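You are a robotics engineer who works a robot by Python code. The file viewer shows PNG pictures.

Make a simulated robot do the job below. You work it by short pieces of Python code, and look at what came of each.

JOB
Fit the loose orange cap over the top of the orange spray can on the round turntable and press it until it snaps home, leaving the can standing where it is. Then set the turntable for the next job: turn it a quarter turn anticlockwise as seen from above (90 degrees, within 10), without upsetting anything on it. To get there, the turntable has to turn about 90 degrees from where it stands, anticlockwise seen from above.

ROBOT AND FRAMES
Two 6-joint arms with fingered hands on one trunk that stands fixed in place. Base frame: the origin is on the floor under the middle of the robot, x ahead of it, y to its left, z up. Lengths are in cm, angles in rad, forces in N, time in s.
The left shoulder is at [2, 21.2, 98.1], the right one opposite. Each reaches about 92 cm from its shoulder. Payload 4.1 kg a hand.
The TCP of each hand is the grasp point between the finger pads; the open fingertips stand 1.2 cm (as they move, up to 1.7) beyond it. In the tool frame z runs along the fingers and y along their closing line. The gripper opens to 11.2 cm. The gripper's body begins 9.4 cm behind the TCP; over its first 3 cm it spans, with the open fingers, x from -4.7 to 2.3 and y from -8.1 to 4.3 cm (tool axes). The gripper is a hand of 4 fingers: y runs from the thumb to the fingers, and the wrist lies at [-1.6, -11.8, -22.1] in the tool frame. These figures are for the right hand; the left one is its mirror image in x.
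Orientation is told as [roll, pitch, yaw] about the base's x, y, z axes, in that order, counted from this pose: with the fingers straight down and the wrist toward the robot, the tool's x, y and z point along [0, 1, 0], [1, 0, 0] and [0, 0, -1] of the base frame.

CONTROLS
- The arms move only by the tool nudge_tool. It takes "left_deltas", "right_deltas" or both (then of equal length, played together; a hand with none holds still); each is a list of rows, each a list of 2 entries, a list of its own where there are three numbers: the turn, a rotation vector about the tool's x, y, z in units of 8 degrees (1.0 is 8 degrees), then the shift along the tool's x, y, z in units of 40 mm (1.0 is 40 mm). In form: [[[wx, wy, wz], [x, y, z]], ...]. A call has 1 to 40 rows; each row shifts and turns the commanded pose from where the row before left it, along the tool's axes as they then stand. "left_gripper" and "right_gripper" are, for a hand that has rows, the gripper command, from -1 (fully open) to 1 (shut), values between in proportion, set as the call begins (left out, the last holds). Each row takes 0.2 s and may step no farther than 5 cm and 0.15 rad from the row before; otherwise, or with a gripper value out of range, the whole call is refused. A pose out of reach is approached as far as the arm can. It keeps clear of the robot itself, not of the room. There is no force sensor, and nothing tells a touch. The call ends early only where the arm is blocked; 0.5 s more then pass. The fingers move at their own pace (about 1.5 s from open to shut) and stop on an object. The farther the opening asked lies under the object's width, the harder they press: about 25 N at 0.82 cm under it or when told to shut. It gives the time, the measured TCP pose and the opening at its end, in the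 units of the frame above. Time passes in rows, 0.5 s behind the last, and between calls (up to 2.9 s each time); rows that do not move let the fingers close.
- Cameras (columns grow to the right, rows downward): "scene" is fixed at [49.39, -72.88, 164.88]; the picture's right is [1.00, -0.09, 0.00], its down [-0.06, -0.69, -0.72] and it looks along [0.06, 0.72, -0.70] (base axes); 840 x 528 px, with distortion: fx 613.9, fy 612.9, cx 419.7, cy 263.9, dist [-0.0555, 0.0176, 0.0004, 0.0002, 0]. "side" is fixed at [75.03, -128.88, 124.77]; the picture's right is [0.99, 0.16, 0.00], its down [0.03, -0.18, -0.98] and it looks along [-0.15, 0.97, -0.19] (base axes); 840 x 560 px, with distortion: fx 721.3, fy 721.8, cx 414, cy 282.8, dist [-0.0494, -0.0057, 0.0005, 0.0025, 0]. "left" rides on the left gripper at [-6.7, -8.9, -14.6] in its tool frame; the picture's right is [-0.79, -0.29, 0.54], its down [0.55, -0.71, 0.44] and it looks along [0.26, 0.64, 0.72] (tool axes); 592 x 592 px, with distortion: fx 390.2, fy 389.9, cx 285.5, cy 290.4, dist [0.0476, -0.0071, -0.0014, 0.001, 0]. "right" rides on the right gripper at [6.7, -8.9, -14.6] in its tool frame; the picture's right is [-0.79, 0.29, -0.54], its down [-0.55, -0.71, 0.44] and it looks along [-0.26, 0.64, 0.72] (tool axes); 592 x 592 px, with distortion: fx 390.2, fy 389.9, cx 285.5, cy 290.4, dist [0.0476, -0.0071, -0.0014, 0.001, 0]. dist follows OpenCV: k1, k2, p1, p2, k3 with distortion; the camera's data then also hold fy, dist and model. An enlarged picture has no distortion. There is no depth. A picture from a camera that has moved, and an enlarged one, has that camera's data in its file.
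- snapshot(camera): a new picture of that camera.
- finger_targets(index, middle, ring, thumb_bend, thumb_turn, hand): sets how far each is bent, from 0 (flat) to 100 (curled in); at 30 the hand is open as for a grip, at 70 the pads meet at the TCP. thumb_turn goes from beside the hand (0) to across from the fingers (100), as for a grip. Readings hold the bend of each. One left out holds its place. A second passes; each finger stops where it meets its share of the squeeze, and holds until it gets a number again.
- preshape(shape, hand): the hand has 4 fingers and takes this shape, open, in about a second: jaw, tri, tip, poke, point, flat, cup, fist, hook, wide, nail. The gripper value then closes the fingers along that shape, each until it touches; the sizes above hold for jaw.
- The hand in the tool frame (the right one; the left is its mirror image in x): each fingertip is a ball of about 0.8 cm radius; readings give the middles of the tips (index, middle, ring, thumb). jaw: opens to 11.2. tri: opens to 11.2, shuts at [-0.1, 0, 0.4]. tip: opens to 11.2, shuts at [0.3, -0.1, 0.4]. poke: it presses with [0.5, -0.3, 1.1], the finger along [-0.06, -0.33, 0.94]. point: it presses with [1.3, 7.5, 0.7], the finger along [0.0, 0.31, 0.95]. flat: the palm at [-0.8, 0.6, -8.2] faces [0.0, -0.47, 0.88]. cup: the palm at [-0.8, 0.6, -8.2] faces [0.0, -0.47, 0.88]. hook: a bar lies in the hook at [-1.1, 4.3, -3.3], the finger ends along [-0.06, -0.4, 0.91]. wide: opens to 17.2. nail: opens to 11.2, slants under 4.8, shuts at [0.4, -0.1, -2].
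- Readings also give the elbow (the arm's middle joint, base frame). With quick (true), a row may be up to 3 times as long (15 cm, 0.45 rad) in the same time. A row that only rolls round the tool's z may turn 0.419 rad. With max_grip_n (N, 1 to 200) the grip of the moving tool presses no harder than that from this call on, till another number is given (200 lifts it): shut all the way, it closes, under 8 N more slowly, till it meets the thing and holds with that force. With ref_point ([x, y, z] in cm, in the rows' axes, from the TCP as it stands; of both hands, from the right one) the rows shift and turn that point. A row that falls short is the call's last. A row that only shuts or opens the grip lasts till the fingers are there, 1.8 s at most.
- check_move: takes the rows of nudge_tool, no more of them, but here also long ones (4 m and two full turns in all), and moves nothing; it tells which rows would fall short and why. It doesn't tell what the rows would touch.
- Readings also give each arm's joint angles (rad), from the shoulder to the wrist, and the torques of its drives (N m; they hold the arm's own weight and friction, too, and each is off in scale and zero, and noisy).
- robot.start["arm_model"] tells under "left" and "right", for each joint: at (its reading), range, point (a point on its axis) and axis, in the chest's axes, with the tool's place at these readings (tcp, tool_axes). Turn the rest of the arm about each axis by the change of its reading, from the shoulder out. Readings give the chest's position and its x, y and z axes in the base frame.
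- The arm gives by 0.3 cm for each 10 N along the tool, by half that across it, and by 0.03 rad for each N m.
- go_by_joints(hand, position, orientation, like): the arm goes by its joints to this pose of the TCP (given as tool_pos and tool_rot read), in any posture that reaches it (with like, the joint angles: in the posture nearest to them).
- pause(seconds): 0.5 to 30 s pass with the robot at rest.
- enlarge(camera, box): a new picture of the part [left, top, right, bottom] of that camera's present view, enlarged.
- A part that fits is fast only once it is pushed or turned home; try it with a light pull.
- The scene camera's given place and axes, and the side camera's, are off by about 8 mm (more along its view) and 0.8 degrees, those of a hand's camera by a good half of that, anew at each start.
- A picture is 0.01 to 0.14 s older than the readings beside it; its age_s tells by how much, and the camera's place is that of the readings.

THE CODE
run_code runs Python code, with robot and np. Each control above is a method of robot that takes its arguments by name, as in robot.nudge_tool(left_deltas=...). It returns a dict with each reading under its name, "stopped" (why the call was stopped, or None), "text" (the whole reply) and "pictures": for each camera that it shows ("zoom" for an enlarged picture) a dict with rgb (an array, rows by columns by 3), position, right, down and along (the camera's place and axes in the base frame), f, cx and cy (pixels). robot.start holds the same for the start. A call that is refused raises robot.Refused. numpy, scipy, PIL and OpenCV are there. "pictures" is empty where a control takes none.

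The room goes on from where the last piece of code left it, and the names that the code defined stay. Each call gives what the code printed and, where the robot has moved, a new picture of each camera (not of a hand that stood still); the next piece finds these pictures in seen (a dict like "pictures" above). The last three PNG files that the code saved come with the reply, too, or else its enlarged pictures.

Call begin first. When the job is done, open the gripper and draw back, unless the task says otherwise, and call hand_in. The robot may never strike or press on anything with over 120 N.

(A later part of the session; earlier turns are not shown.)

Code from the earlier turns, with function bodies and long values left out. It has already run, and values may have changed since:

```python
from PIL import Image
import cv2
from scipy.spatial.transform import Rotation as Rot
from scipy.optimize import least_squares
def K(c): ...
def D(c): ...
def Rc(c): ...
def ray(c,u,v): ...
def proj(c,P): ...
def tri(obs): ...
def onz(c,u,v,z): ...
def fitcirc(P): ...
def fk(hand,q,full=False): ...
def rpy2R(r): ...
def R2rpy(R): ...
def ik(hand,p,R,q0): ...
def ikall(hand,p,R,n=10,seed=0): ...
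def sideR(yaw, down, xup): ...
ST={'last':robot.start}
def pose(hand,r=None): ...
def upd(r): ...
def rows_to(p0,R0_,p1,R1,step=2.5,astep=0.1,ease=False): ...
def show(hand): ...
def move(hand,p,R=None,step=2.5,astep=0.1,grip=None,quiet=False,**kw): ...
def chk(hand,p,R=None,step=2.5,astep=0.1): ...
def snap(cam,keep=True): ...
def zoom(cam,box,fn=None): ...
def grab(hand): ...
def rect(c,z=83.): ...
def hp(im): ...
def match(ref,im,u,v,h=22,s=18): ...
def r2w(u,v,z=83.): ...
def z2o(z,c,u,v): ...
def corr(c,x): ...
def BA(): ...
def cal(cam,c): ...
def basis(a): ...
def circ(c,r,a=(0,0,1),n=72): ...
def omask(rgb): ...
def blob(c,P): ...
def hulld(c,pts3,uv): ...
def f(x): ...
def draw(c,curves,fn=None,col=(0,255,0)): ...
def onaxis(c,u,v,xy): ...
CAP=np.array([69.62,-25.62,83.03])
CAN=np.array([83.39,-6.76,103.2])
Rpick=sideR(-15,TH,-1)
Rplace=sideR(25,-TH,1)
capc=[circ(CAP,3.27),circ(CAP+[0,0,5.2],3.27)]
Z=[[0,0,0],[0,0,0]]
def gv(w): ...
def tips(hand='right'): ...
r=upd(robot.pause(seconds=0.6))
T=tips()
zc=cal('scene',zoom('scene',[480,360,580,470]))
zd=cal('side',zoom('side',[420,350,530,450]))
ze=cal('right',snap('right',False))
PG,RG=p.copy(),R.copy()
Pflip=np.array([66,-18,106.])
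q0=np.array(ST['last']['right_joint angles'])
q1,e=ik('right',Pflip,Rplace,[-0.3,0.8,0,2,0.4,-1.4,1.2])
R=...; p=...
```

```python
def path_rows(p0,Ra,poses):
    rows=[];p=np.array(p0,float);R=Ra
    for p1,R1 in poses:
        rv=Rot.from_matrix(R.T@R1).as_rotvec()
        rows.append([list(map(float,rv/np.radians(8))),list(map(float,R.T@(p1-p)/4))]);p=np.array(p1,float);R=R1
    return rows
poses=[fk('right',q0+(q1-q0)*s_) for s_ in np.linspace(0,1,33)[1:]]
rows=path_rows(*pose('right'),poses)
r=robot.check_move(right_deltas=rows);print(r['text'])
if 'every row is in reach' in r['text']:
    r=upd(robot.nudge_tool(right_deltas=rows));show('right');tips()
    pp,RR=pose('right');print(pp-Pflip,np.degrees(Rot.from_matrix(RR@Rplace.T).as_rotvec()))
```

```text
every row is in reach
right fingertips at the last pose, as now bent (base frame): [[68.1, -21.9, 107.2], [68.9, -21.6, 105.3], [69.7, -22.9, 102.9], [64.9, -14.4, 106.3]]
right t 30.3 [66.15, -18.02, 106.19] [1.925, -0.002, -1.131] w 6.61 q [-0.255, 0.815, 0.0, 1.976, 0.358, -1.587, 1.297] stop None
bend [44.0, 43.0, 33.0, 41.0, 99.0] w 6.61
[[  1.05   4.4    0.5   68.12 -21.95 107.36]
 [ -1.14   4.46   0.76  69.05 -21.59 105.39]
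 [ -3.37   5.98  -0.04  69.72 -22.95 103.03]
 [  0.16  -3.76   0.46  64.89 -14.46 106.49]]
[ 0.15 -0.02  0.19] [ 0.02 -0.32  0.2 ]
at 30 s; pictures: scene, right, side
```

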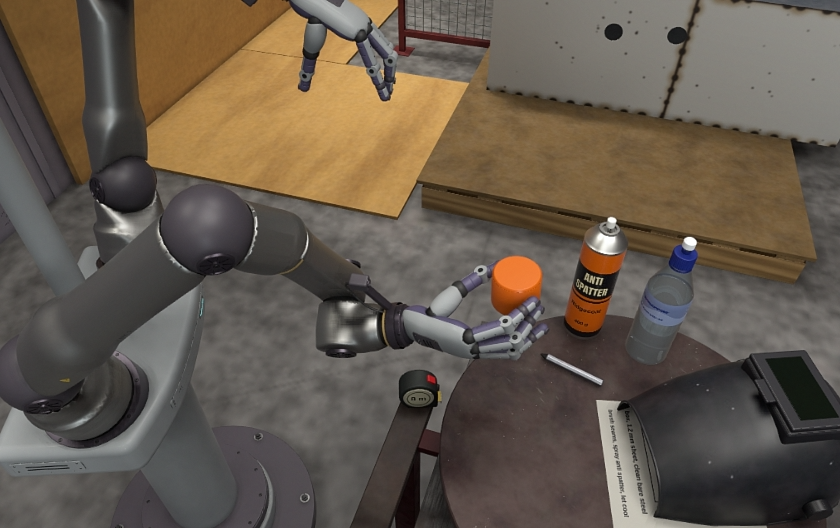

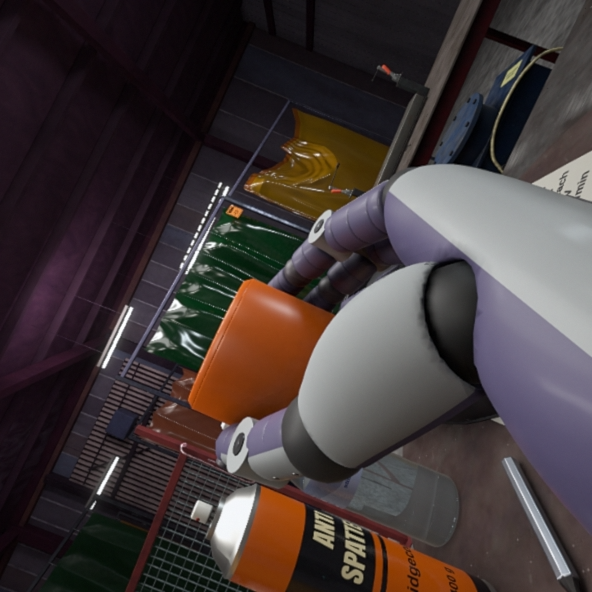

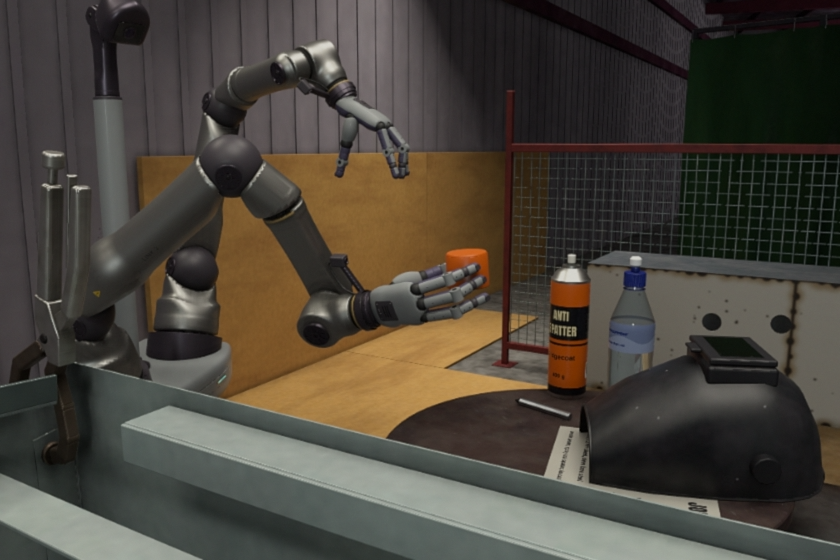

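```python
RL=rpy2R([0,-0.55,-0.62]);PL=np.array([68,19,107.])
q,e=ik('left',PL,RL,ST['last']['left_joint angles']);print(q,e,fk('left',q,True)[2][[3,5]],PL+RL@[-6.7,-8.9,-14.6])
r=chk('left',PL,RL)
if 'every row is in reach' in r['text']:
    move('left',PL,RL);grab('left')
```

```text
[ 0.09  0.48  0.    1.66 -1.7  -0.47  1.06] 5.954604454496083e-14 [[ 22.43  33.59 126.79]
 [ 51.33  32.92 119.7 ]] [ 51.72  22.39 114.79]
every row is in reach
left fingertips at the last pose, as now bent (base frame): [[71.8, 14.9, 110.1], [73.2, 16.7, 110.1], [74.3, 18.7, 110.5], [63.6, 22.2, 103.6]]
left t 32.9 [67.94, 19.17, 107.18] [0.003, -0.548, -0.618] w 11.17 q [-0.017, 0.522, 0.0, 1.234, 0.768, 0.555, -1.272] stop None
  err [-0.06  0.17  0.18] [0.19 0.01 0.2 ]
at 33 s; pictures: scene, left, side
```

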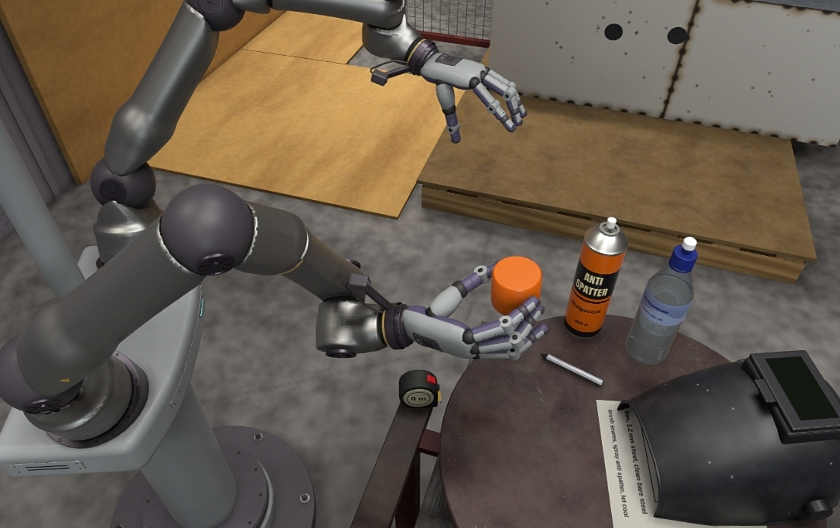

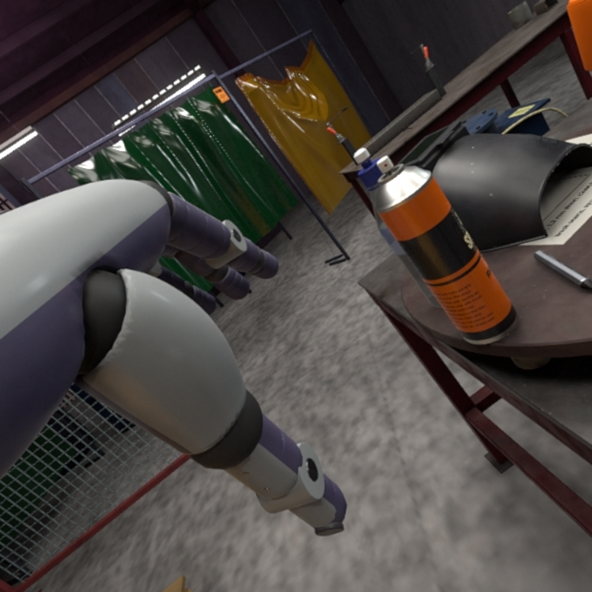

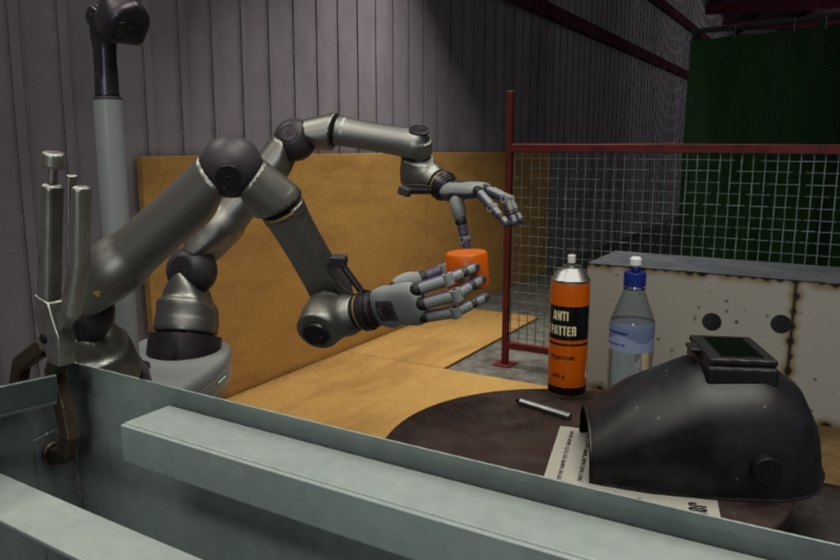

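```python
cT=RG.T@(np.array([69.9,-25.35,83.05])-PG); aT=RG.T@np.array([0,0,1.])   # closed-end centre, axis to the open end (tool frame)
print(cT,aT)
HC,RC=5.2,3.27
def tcp_for(rim,R): return np.array(rim)-R@(cT+HC*aT)
def levelR(R):
    a=R@aT;v=np.cross(a,[0,0,-1.]);return Rot.from_rotvec(v/np.linalg.norm(v)*np.arcsin(np.linalg.norm(v))).as_matrix()@R
Rp=levelR(Rplace);Ph=tcp_for([*CAN[:2],109.2],Rp);print(Ph)
move('right',Ph-12*np.array([np.cos(.436),np.sin(.436),0])+[0,0,.5],Rp,step=2)
move('right',Ph,Rp,step=1.5);tips()
def capcurves(p=None,R=None):
    if p is None:p,R=pose('right')
    c=p+R@cT;a=R@aT;return [circ(c+.3*a,RC,a),circ(c+HC*a,RC,a)]
def cancurves(): return [circ([*CAN[:2],z],r) for z,r in[(103.2,3.28),(99.02,3.28),(105.5,1.5),(107.2,.6)]]
RAW={}
def zoomat(cam,P,half):
    c=snap(cam,False);c=cal(cam,c);uv=proj(c,P)[0];d=(np.array(P)-c['position'])@c['along'];h=half*c['f']/d
    Hh,W=c['rgb'].shape[:2];h=min(h,Hh/2-1);u=np.clip(uv[0],h,W-h);v=np.clip(uv[1],h,Hh-h)
    z=cal(cam,zoom(cam,[u-h,v-h,u+h,v+h]));RAW[cam]=z;return z
def crop(im,n=528):
    Hh,W=im.shape[:2];return im[(Hh-n)//2:(Hh-n)//2+n,(W-n)//2:(W-n)//2+n]
def look(P,half=8,curves=None,fn='v.png',cams=('scene','side','left','right')):
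    ims=[]
    for cam in cams:
        z=zoomat(cam,P,half);ims.append(crop(draw(z,curves) if curves else z['rgb']))
    im=np.hstack(ims) if len(ims)<4 else np.vstack([np.hstack(ims[:2]),np.hstack(ims[2:])])
    Image.fromarray(im).save(fn);Image.fromarray(im).save('last.png')
look([*CAN[:2],107.5],8.5,capcurves()+cancurves())
```

```text
[2.49 0.42 1.59] [-0.94  0.   -0.34]
[ 82.63  -6.65 111.52]
right t 34.6 [71.56, -11.64, 111.93] [1.918, 0.003, -1.132] w 6.61 q [-0.38, 0.834, 0.0, 1.649, 0.494, -1.33, 1.114] stop None
  err [-0.19  0.08 -0.09] [0.12 0.16 0.14]
right t 36.8 [82.68, -6.72, 111.58] [1.918, 0.003, -1.132] w 6.61 q [-0.375, 1.136, 0.0, 0.962, 0.574, -0.993, 0.904] stop None
  err [ 0.05 -0.07  0.06] [0.12 0.16 0.14]
bend [44.0, 43.0, 33.0, 41.0, 99.0] w 6.61
[[  1.05   4.4    0.5   84.65 -10.66 112.72]
 [ -1.14   4.46   0.76  85.57 -10.29 110.75]
 [ -3.37   5.98  -0.04  86.22 -11.65 108.38]
 [  0.16  -3.76   0.46  81.43  -3.16 111.9 ]]
Traceback (most recent call last):
  File "code19", line 28, in <module>
    look([*CAN[:2],107.5],8.5,capcurves()+cancurves())
    ~~~~^^^^^^^^^^^^^^^^^^^^^^^^^^^^^^^^^^^^^^^^^^^^^^
  File "code19", line 26, in look
    im=np.hstack(ims) if len(ims)<4 else np.vstack([np.hstack(ims[:2]),np.hstack(ims[2:])])
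                                                    ~~~~~~~~~^^^^^^^^^
ValueError: all the input array dimensions except for the concatenation axis must match exactly, but along dimension 0, the array at index 0 has size 1 and the array at index 1 has size 528
at 37 s; pictures: scene, right, side, 061_zoom.png, 063_zoom.png, 065_zoom.png
```

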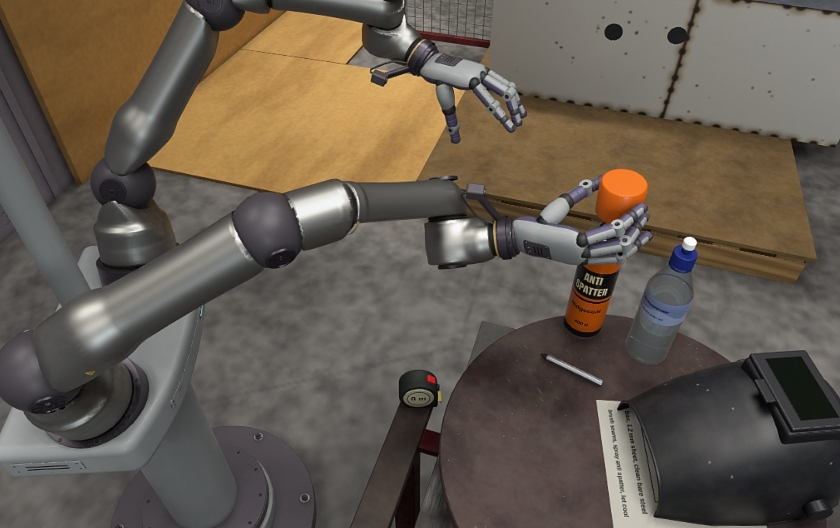

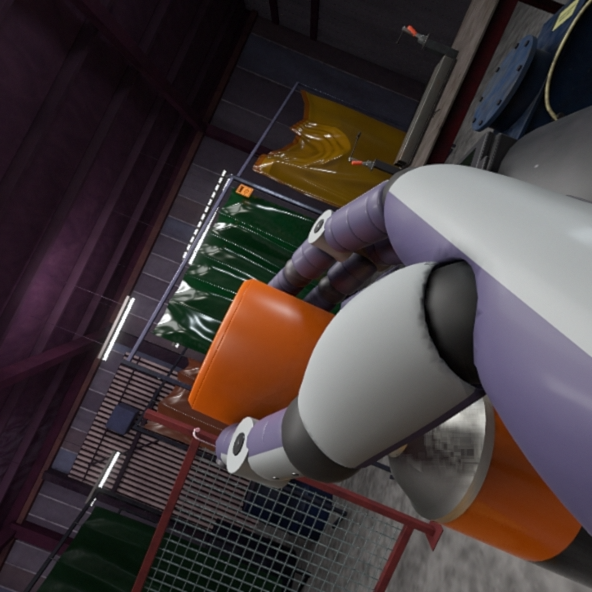

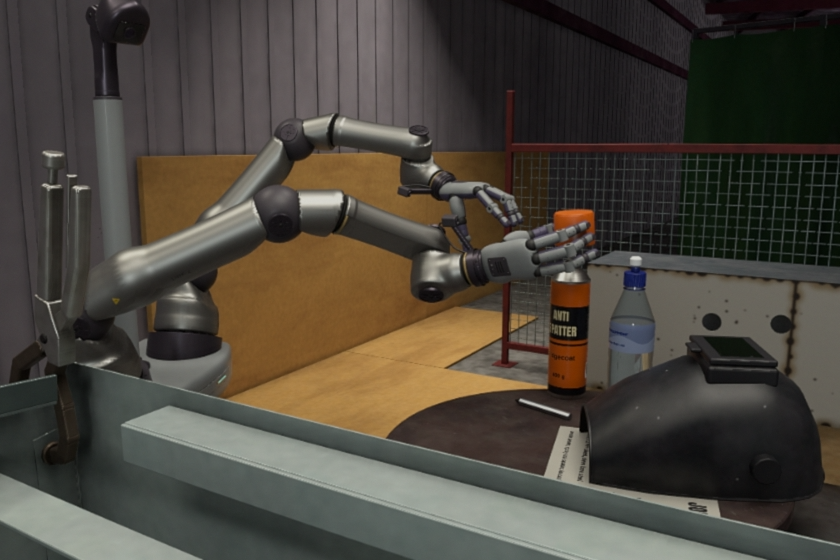

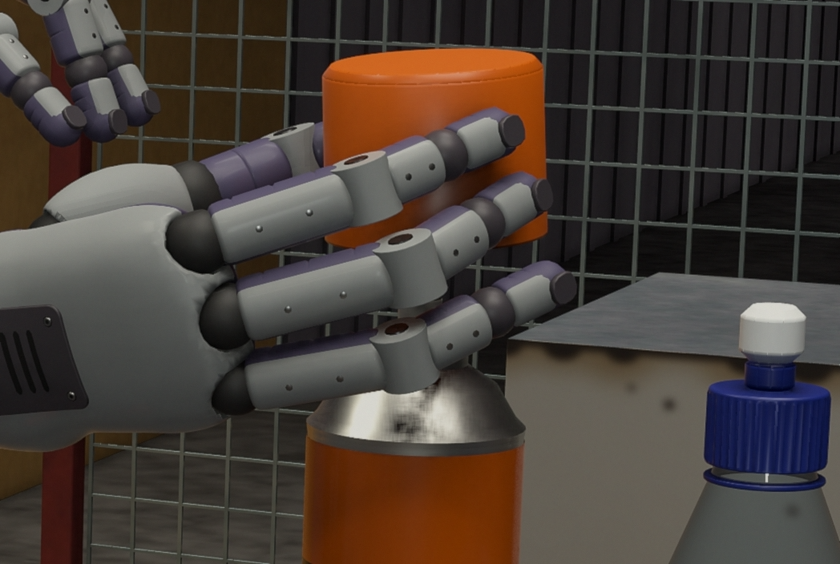

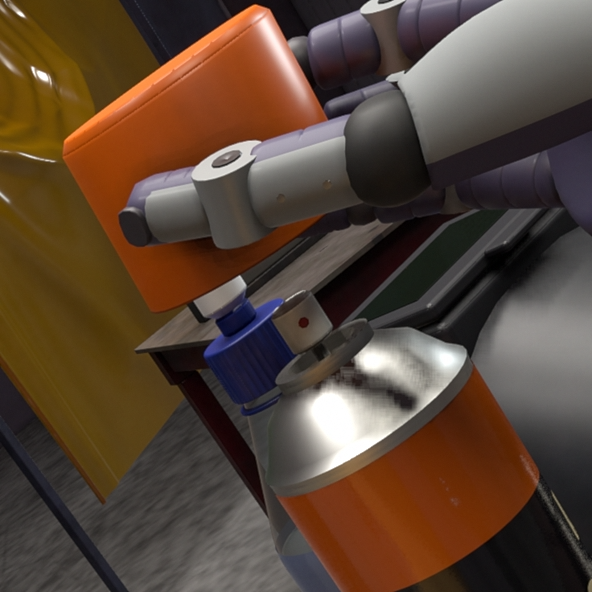

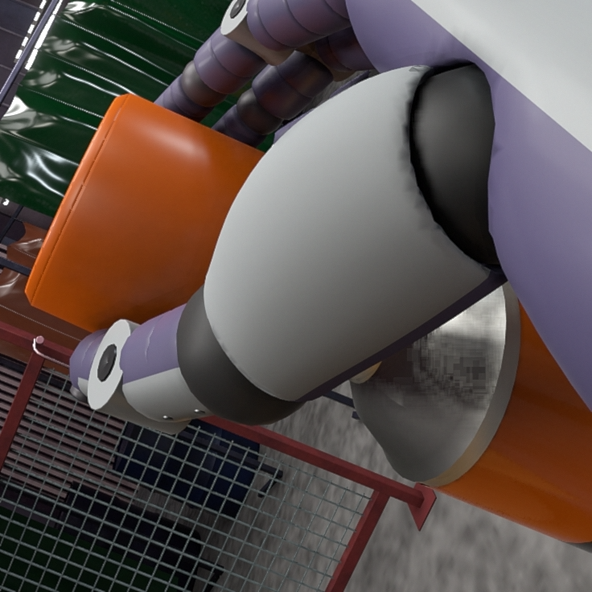

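```python
def crop(im,n=524):
    Hh,W=im.shape[:2];return im[(Hh-n)//2:(Hh-n)//2+n,(W-n)//2:(W-n)//2+n]
from scipy.ndimage import map_coordinates
def oness(rgb):
    f=rgb.astype('f4');return np.clip((f[...,0]-1.25*f[...,1])/(f.sum(2)+15),0,.2)*5*(f[...,0]>1.4*f[...,2])
def cappts(c,a): return np.r_[circ(c,RC-.28,a),circ(c+.12*a,RC-.1,a),circ(c+.35*a,RC,a),circ(c+HC*a,RC,a)]
def edgepts(z,pts3,srch=25,step=6):
    o=oness(z['rgb']);h=cv2.convexHull(proj(z,pts3).astype('f4'))[:,0,:].astype(float);ctr=h.mean(0);out=[]
    L=np.r_[0,np.cumsum(np.linalg.norm(np.roll(h,-1,0)-h,axis=1))];hh=np.r_[h,h[:1]]
    for s_ in np.arange(0,L[-1],step):
        i=np.searchsorted(L,s_,'right')-1;t=(hh[i+1]-hh[i])/(L[i+1]-L[i]+1e-9);P=hh[i]+t*(s_-L[i]);n=np.array([t[1],-t[0]]);n*=np.sign(n@(P-ctr))
        d=np.arange(-srch,srch+.1,.5);xy=P+np.outer(d,n);v=map_coordinates(o,[xy[:,1],xy[:,0]],order=1,mode='nearest')
        k=np.where((v[:-1]>=.5)&(v[1:]<.5))[0];k=[j for j in k if j>6 and j<len(v)-8 and v[j-6:j-1].min()>.6 and v[j+3:j+8].max()<.4]
        if k:
            j=k[-1];out.append(P+n*(d[j]+.5*(v[j]-.5)/(v[j]-v[j+1])))
    return np.array(out).reshape(-1,2)
def fitcap(c0,a0,cams,srch=25):
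    x=np.r_[c0,a0[:2]/-a0[2]]
    def ax(x): a=np.r_[x[3:5],-1.];return a/np.linalg.norm(a)
    for it,(sr,fs) in enumerate([(srch,3),(srch//2,1.5),(7,1)]):
        E=[edgepts(RAW[k],cappts(x[:3],ax(x)),sr) for k in cams]
        def f(x): return np.concatenate([hulld(RAW[k],cappts(x[:3],ax(x)),e) for k,e in zip(cams,E) if len(e)])
        s=least_squares(f,x,loss='cauchy',f_scale=fs,x_scale=[.1,.1,.1,.02,.02],jac=lambda x:np.array([(f(x+d)-f(x-d))/2e-3 for d in np.eye(5)*1e-3]).T);x=s.x
    print('n',[len(e) for e in E],'med res',np.median(np.abs(s.fun)))
    c,a=x[:3],ax(x);print('top',c,'axis tilt deg',np.degrees(a[:2]),'rim',c+HC*a)
    return c,a,E
def sheet(curves,cams,fn='v.png',E=None):
    ims=[]
    for i,k in enumerate(cams):
        im=draw(RAW[k],curves)
        if E is not None:
            for e in E[i]: cv2.circle(im,(int(round(e[0])),int(round(e[1]))),1,(0,200,255),-1)
        ims.append(crop(im))
    im=np.hstack(ims) if len(ims)<4 else np.vstack([np.hstack(ims[:2]),np.hstack(ims[2:])]);Image.fromarray(im).save(fn)
C4=['scene','side','left','right']
p,R=pose('right');print('model',p+R@cT,R@aT)
c,a,E=fitcap(p+R@cT,R@aT,C4,35)
sheet([circ(c+.35*a,RC,a),circ(c+HC*a,RC,a)]+cancurves(),C4,E=E)
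```

```text
model [ 83.45  -6.83 114.46] [-0.  0. -1.]
n [94, 67, 34, 32] med res 0.8946475683057726
top [ 83.47  -7.22 114.46] axis tilt deg [2.23 0.73] rim [ 83.67  -7.16 109.26]
at 37 s; pictures: v.png
```

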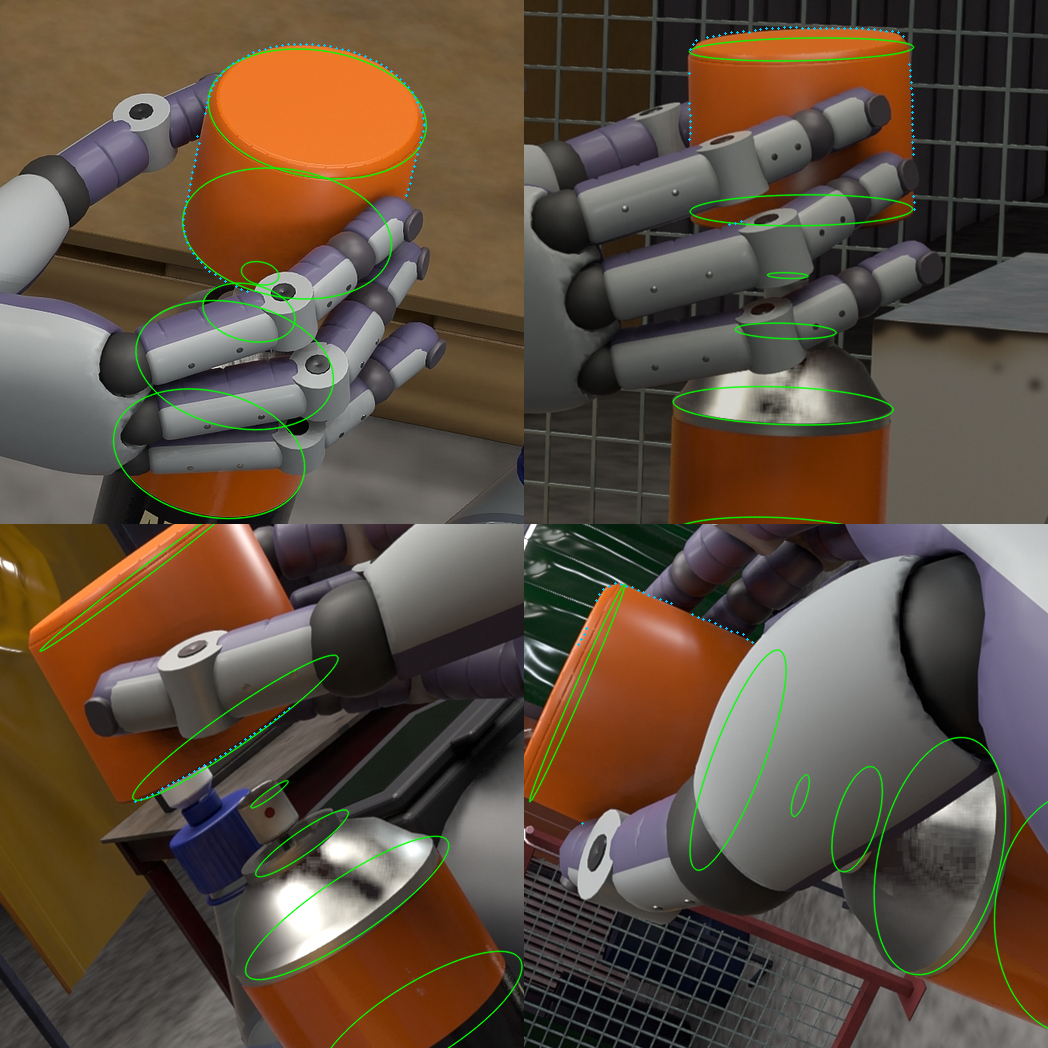

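```python
def oness(rgb):
    f=rgb.astype('f4');return np.clip((f[...,0]-1.45*f[...,1])/(f.sum(2)+15),0,.14)/.14*(f[...,0]>1.4*f[...,2])
band=np.r_[circ([*CAN[:2],99.02],3.28),circ([*CAN[:2],102.85],3.28)]
LOC={k:np.zeros(6) for k in C4}
def regcan(k):
    x=np.zeros(2);z0=RAW[k]
    for sr in(25,10,6):
        z=corr(z0,np.r_[0,0,0,x,0]);e=edgepts(z,band,sr,4)
        f=lambda x:hulld(corr(z0,np.r_[0,0,0,x,0]),band,e)
        s=least_squares(f,x,loss='cauchy',x_scale=.005,jac=lambda x:np.array([(f(x+d)-f(x-d))/4e-4 for d in np.eye(2)*2e-4]).T);x=s.x
    print(k,len(e),np.degrees(x),np.median(np.abs(s.fun)));return np.r_[0,0,0,x,0],e
RAW['left']=zoomat('left',[*CAN[:2],106.5],10)
xl,e=regcan('left');LOC['left']=xl;RAW['left']=corr(RAW['left'],xl)
c,a,E=fitcap(p+R@cT,R@aT,C4,30)
for sub in(['scene','side'],['side','left'],['scene','left'],['side','right']):
    print(sub);fitcap(c,a,sub,14)
E[2]=np.r_[E[2],e]
sheet([circ(c+.35*a,RC,a),circ(c+HC*a,RC,a)]+cancurves(),C4,E=E)
```

```text
left 76 [-0.05  0.56] 0.3326508215781607
n [93, 79, 64, 23] med res 0.8179117410797065
top [ 83.37  -7.23 114.35] axis tilt deg [4.26 1.69] rim [ 83.76  -7.08 109.17]
['scene', 'side']
n [94, 81] med res 0.7396481554476368
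top [ 83.41  -7.25 114.32] axis tilt deg [3.89 3.33] rim [ 83.77  -6.95 109.14]
['side', 'left']
n [82, 62] med res 0.34858507416557477
top [ 83.39  -7.27 114.31] axis tilt deg [3.79 2.55] rim [ 83.73  -7.04 109.13]
['scene', 'left']
n [94, 64] med res 0.47032520504564834
top [ 83.35  -7.23 114.37] axis tilt deg [4.75 1.52] rim [ 83.78  -7.1  109.19]
['side', 'right']
n [75, 31] med res 0.8586057170546597
top [ 83.49  -7.23 114.41] axis tilt deg [1.84 1.39] rim [ 83.66  -7.11 109.21]
at 37 s; pictures: v.png
```

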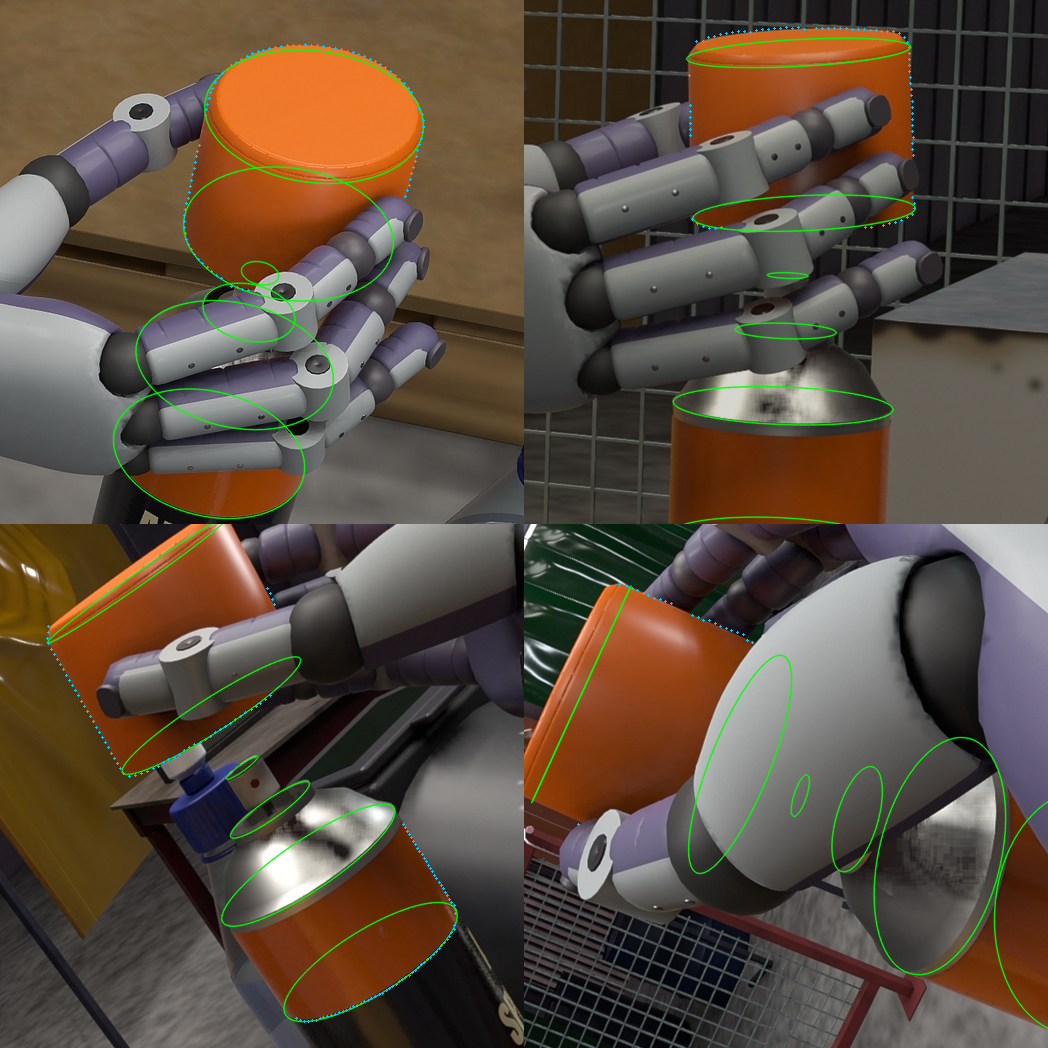

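```python
C3=['scene','side','left']
def meas(zc=106.5,half=9,fn='v.png',update=True):
    global cT,aT
    for k in C4:
        RAW[k]=corr(zoomat(k,[*CAN[:2],zc],half),LOC[k])
    p,R=pose('right');c,a,E=fitcap(p+R@cT,R@aT,C3,20)
    print('  change in hand',R.T@(c-p)-cT,np.degrees(R.T@a-aT),' rim off can',c+HC*a-CAN)
    if update: cT,aT=R.T@(c-p),R.T@a
    sheet([circ(c+.35*a,RC,a),circ(c+HC*a,RC,a)]+cancurves(),C4,fn)
    return c,a
c,a,E=fitcap(c,a,C3,14);cT,aT=R.T@(c-p),R.T@a
Rp=levelR(pose('right')[1]);move('right',tcp_for([*CAN[:2],108.0],Rp),Rp,step=.5,astep=.02)
c,a=meas()
```

```text
n [94, 81, 62] med res 0.7859855671317937
top [ 83.38  -7.25 114.34] axis tilt deg [4.23 1.98] rim [ 83.76  -7.07 109.16]
right t 38.2 [82.55, -6.45, 110.42] [1.837, 0.004, -1.14] w 6.61 q [-0.386, 1.11, 0.0, 0.997, 0.639, -0.96, 0.82] stop None
  err [ 0.06 -0.12 -0.06] [ 0.07 -0.01 -0.44]
n [87, 73, 66] med res 0.7372222372019461
top [ 83.33  -6.73 113.21] axis tilt deg [0.57 0.09] rim [ 83.38  -6.72 108.01]
  change in hand [ 0.08 -0.2  -0.02] [-0.13  0.21  0.5 ]  rim off can [-0.01  0.04  4.81]
at 38 s; pictures: scene, right, side, v.png
```

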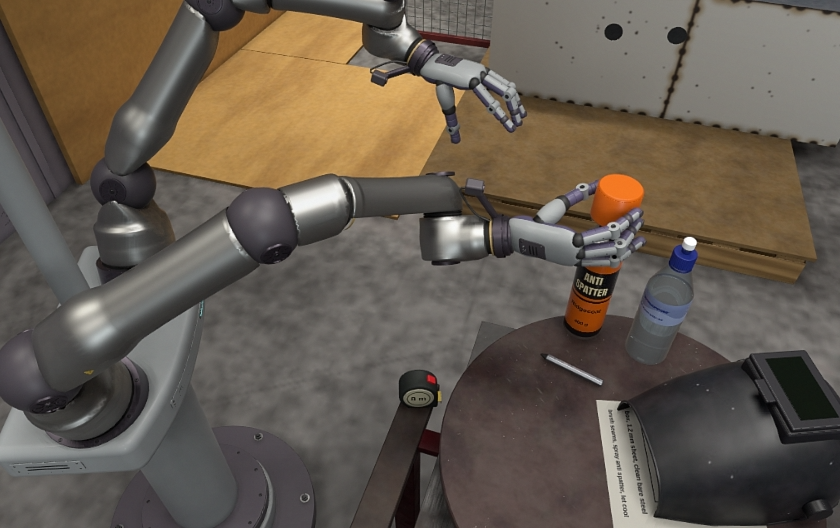

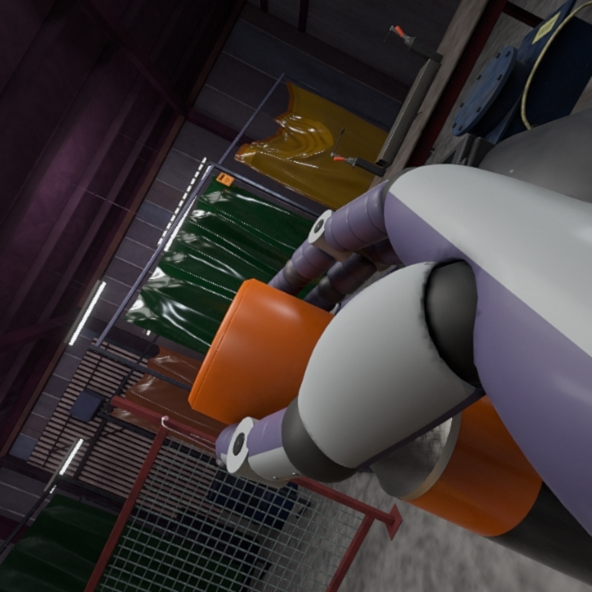

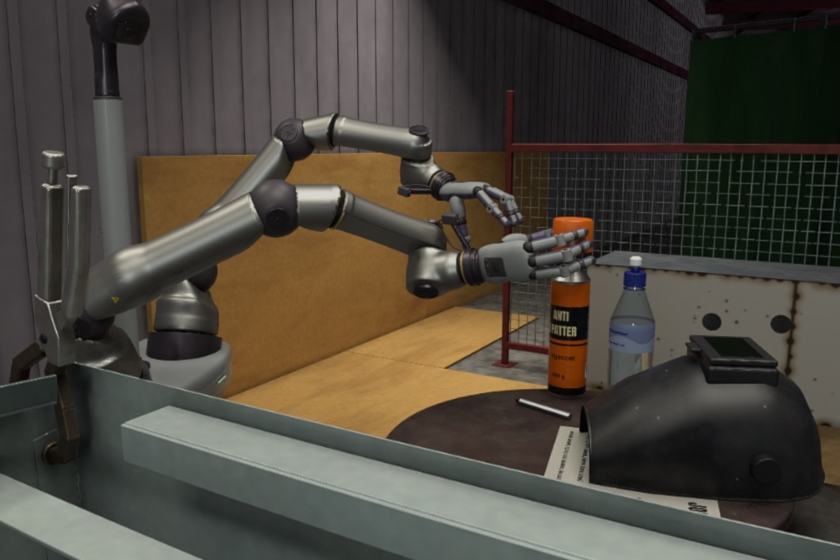

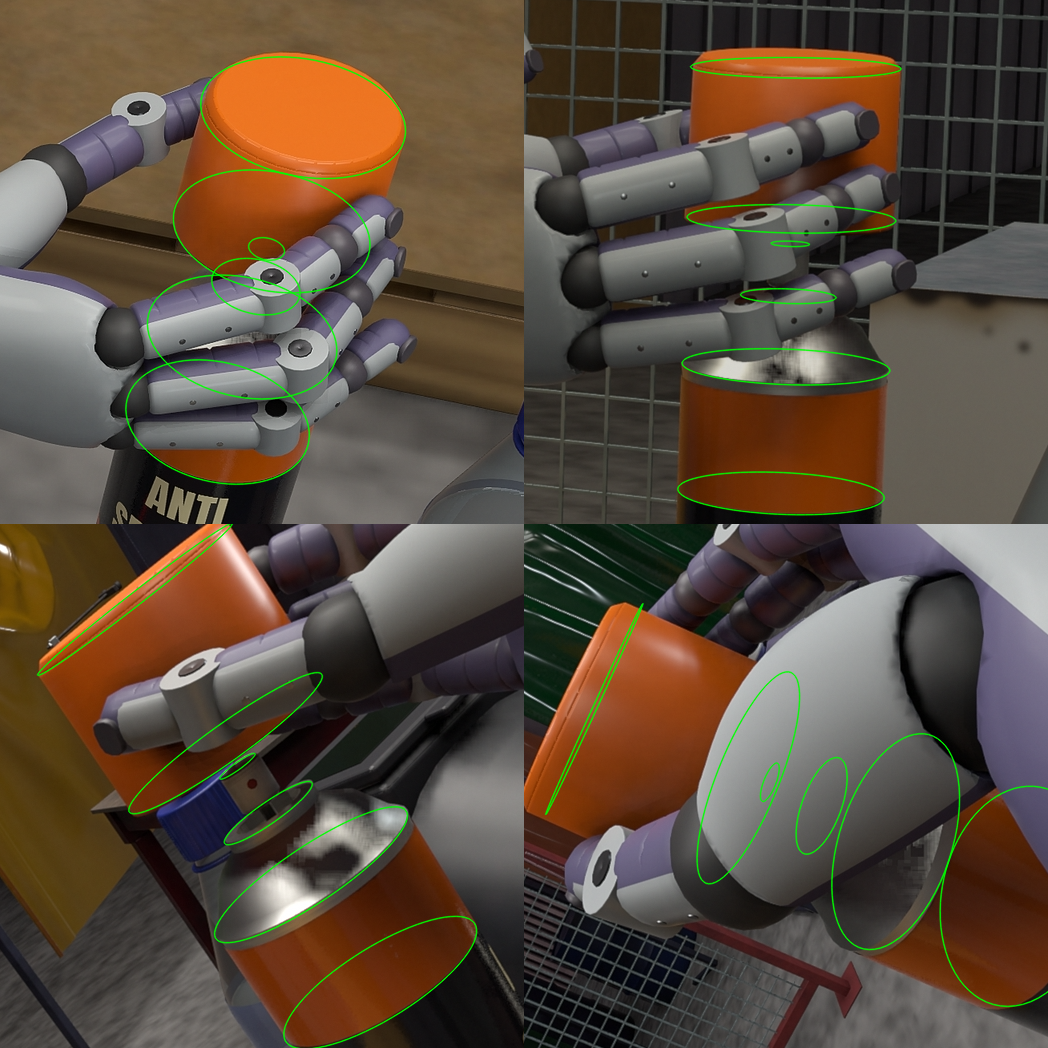

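```python
def rel(hand,d,n=1,rv=(0,0,0),**kw):
    p,R=pose(hand);d=np.array(d,float);rv=np.radians(np.array(rv,float))
    rows=path_rows(p,R,[(p+d*(i+1)/n,Rot.from_rotvec(rv*(i+1)/n).as_matrix()@R) for i in range(n)])
    r=upd(robot.nudge_tool(**{hand+'_deltas':rows},**kw));show(hand);print('  tq',r[hand+'_joint torques']);return r
rel('right',[0,0,-3.7],8)
c,a=meas(105,8)
```

```text
right t 40.1 [82.63, -6.29, 106.64] [1.837, 0.004, -1.14] w 6.61 q [-0.368, 1.164, 0.0, 1.019, 0.592, -1.014, 0.887] stop None
  tq [-7.34, -23.3, -0.3, -4.99, -1.07, -0.85, -0.13]
n [92, 80, 82] med res 0.8671320626539696
top [ 83.35  -6.65 109.51] axis tilt deg [ 0.11 -0.51] rim [ 83.36  -6.7  104.31]
  change in hand [ 0.1   0.05 -0.06] [ 0.18  0.36 -0.65]  rim off can [-0.03  0.06  1.11]
at 40 s; pictures: scene, right, side, v.png
```

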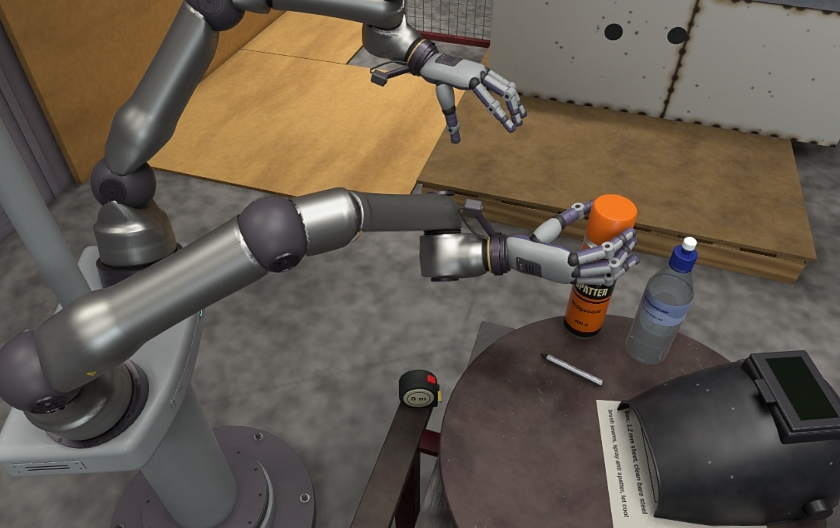

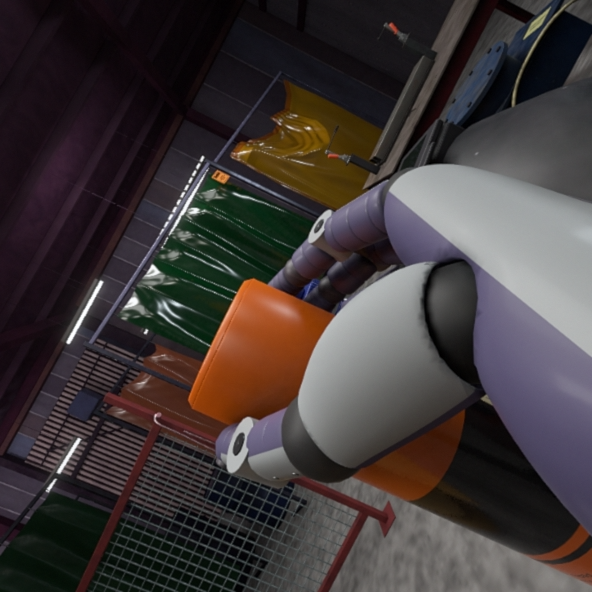

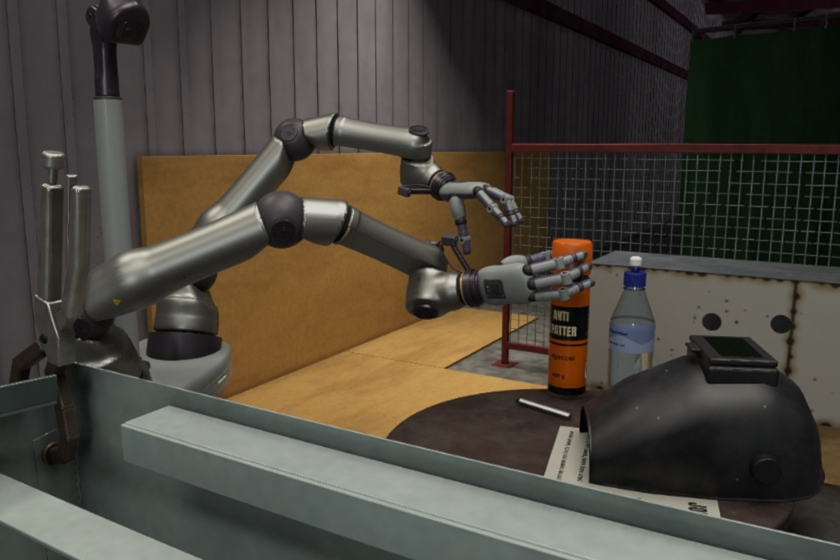

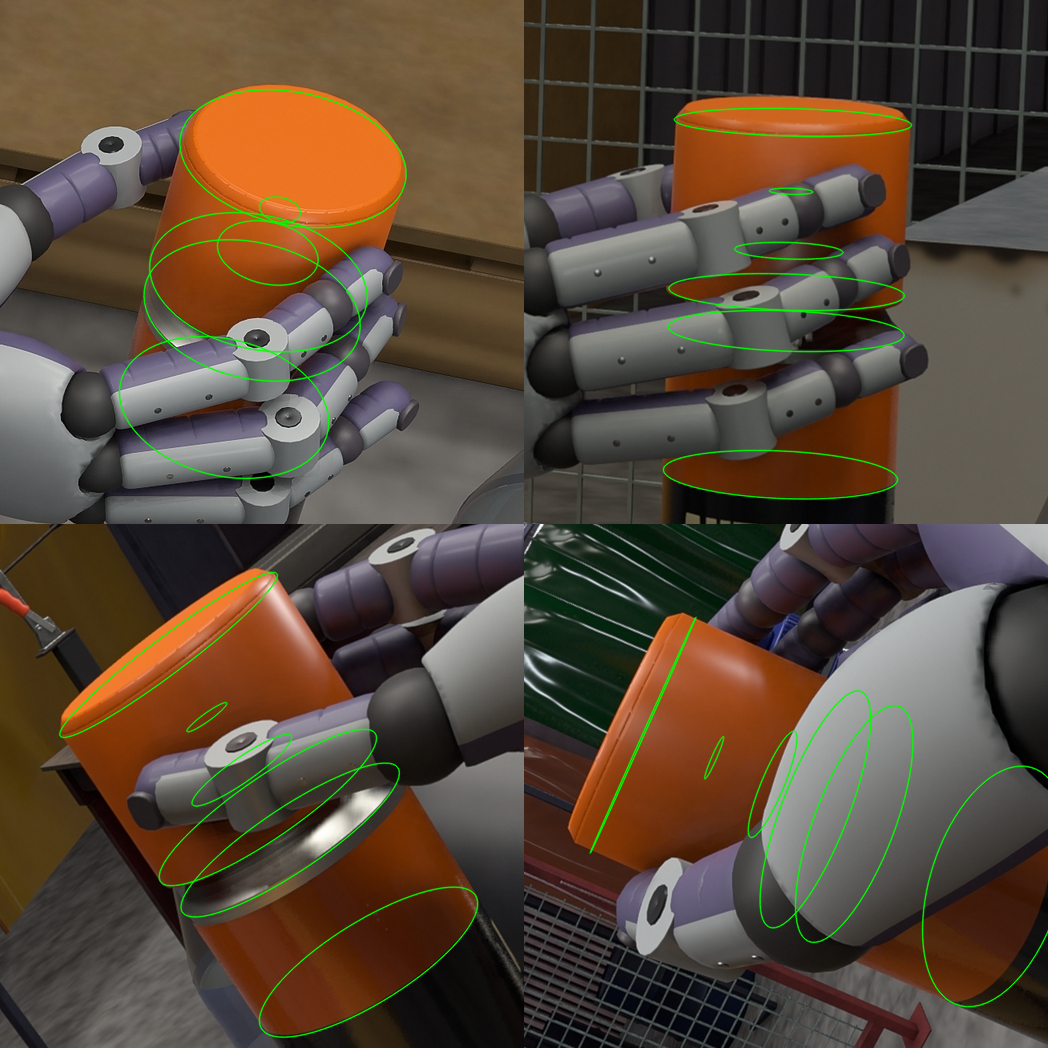

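```python
def jac(hand,q):
    p0,_=fk(hand,q);J=[]
    for i in range(7):
        d=np.zeros(7);d[i]=1e-4;J.append((fk(hand,np.array(q)+d)[0]-p0)/1e-4/100)
    return np.array(J)
print(jac('right',ST['last']['right_joint angles'])[:,2])
tq0=np.array(ST['last']['right_joint torques'])
for dz in(.4,.3,.25):
    r=rel('right',[0,-0.01,-dz],2);dt=np.array(r['right_joint torques'])-tq0;print('  dtq',dt)
    if abs(dt[1])>5:break
c,a=meas(105,8)
```

```text
[-0.28 -0.76  0.   -0.44 -0.16 -0.16  0.03]
right t 40.9 [82.65, -6.32, 106.22] [1.837, 0.004, -1.14] w 6.61 q [-0.367, 1.173, 0.0, 1.016, 0.588, -1.018, 0.894] stop None
  tq [-7.57, -22.46, -0.41, -5.05, -1.1, -0.88, -0.16]
  dtq [-0.23  0.84 -0.11 -0.06 -0.03 -0.03 -0.03]
right t 41.5 [82.57, -6.32, 106.03] [1.837, 0.004, -1.14] w 6.61 q [-0.365, 1.175, 0.0, 1.018, 0.585, -1.021, 0.897] stop None
  tq [-7.64, -22.69, -0.2, -4.91, -1.06, -0.86, -0.12]
  dtq [-0.3   0.61  0.1   0.08  0.01 -0.01  0.01]
right t 42.3 [82.65, -6.33, 105.7] [1.837, 0.004, -1.14] w 6.61 q [-0.363, 1.18, 0.0, 1.019, 0.579, -1.026, 0.902] stop None
  tq [-7.78, -21.33, -0.25, -4.75, -0.88, -0.69, -0.17]
  dtq [-0.44  1.97  0.05  0.24  0.19  0.16 -0.04]
n [95, 84, 73] med res 0.9331872701623106
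top [ 83.4   -6.85 108.63] axis tilt deg [0.22 0.7 ] rim [ 83.42  -6.78 103.43]
  change in hand [ 0.07  0.15 -0.02] [-0.16 -1.06  0.59]  rim off can [ 0.03 -0.02  0.23]
at 42 s; pictures: scene, right, side, v.png
```

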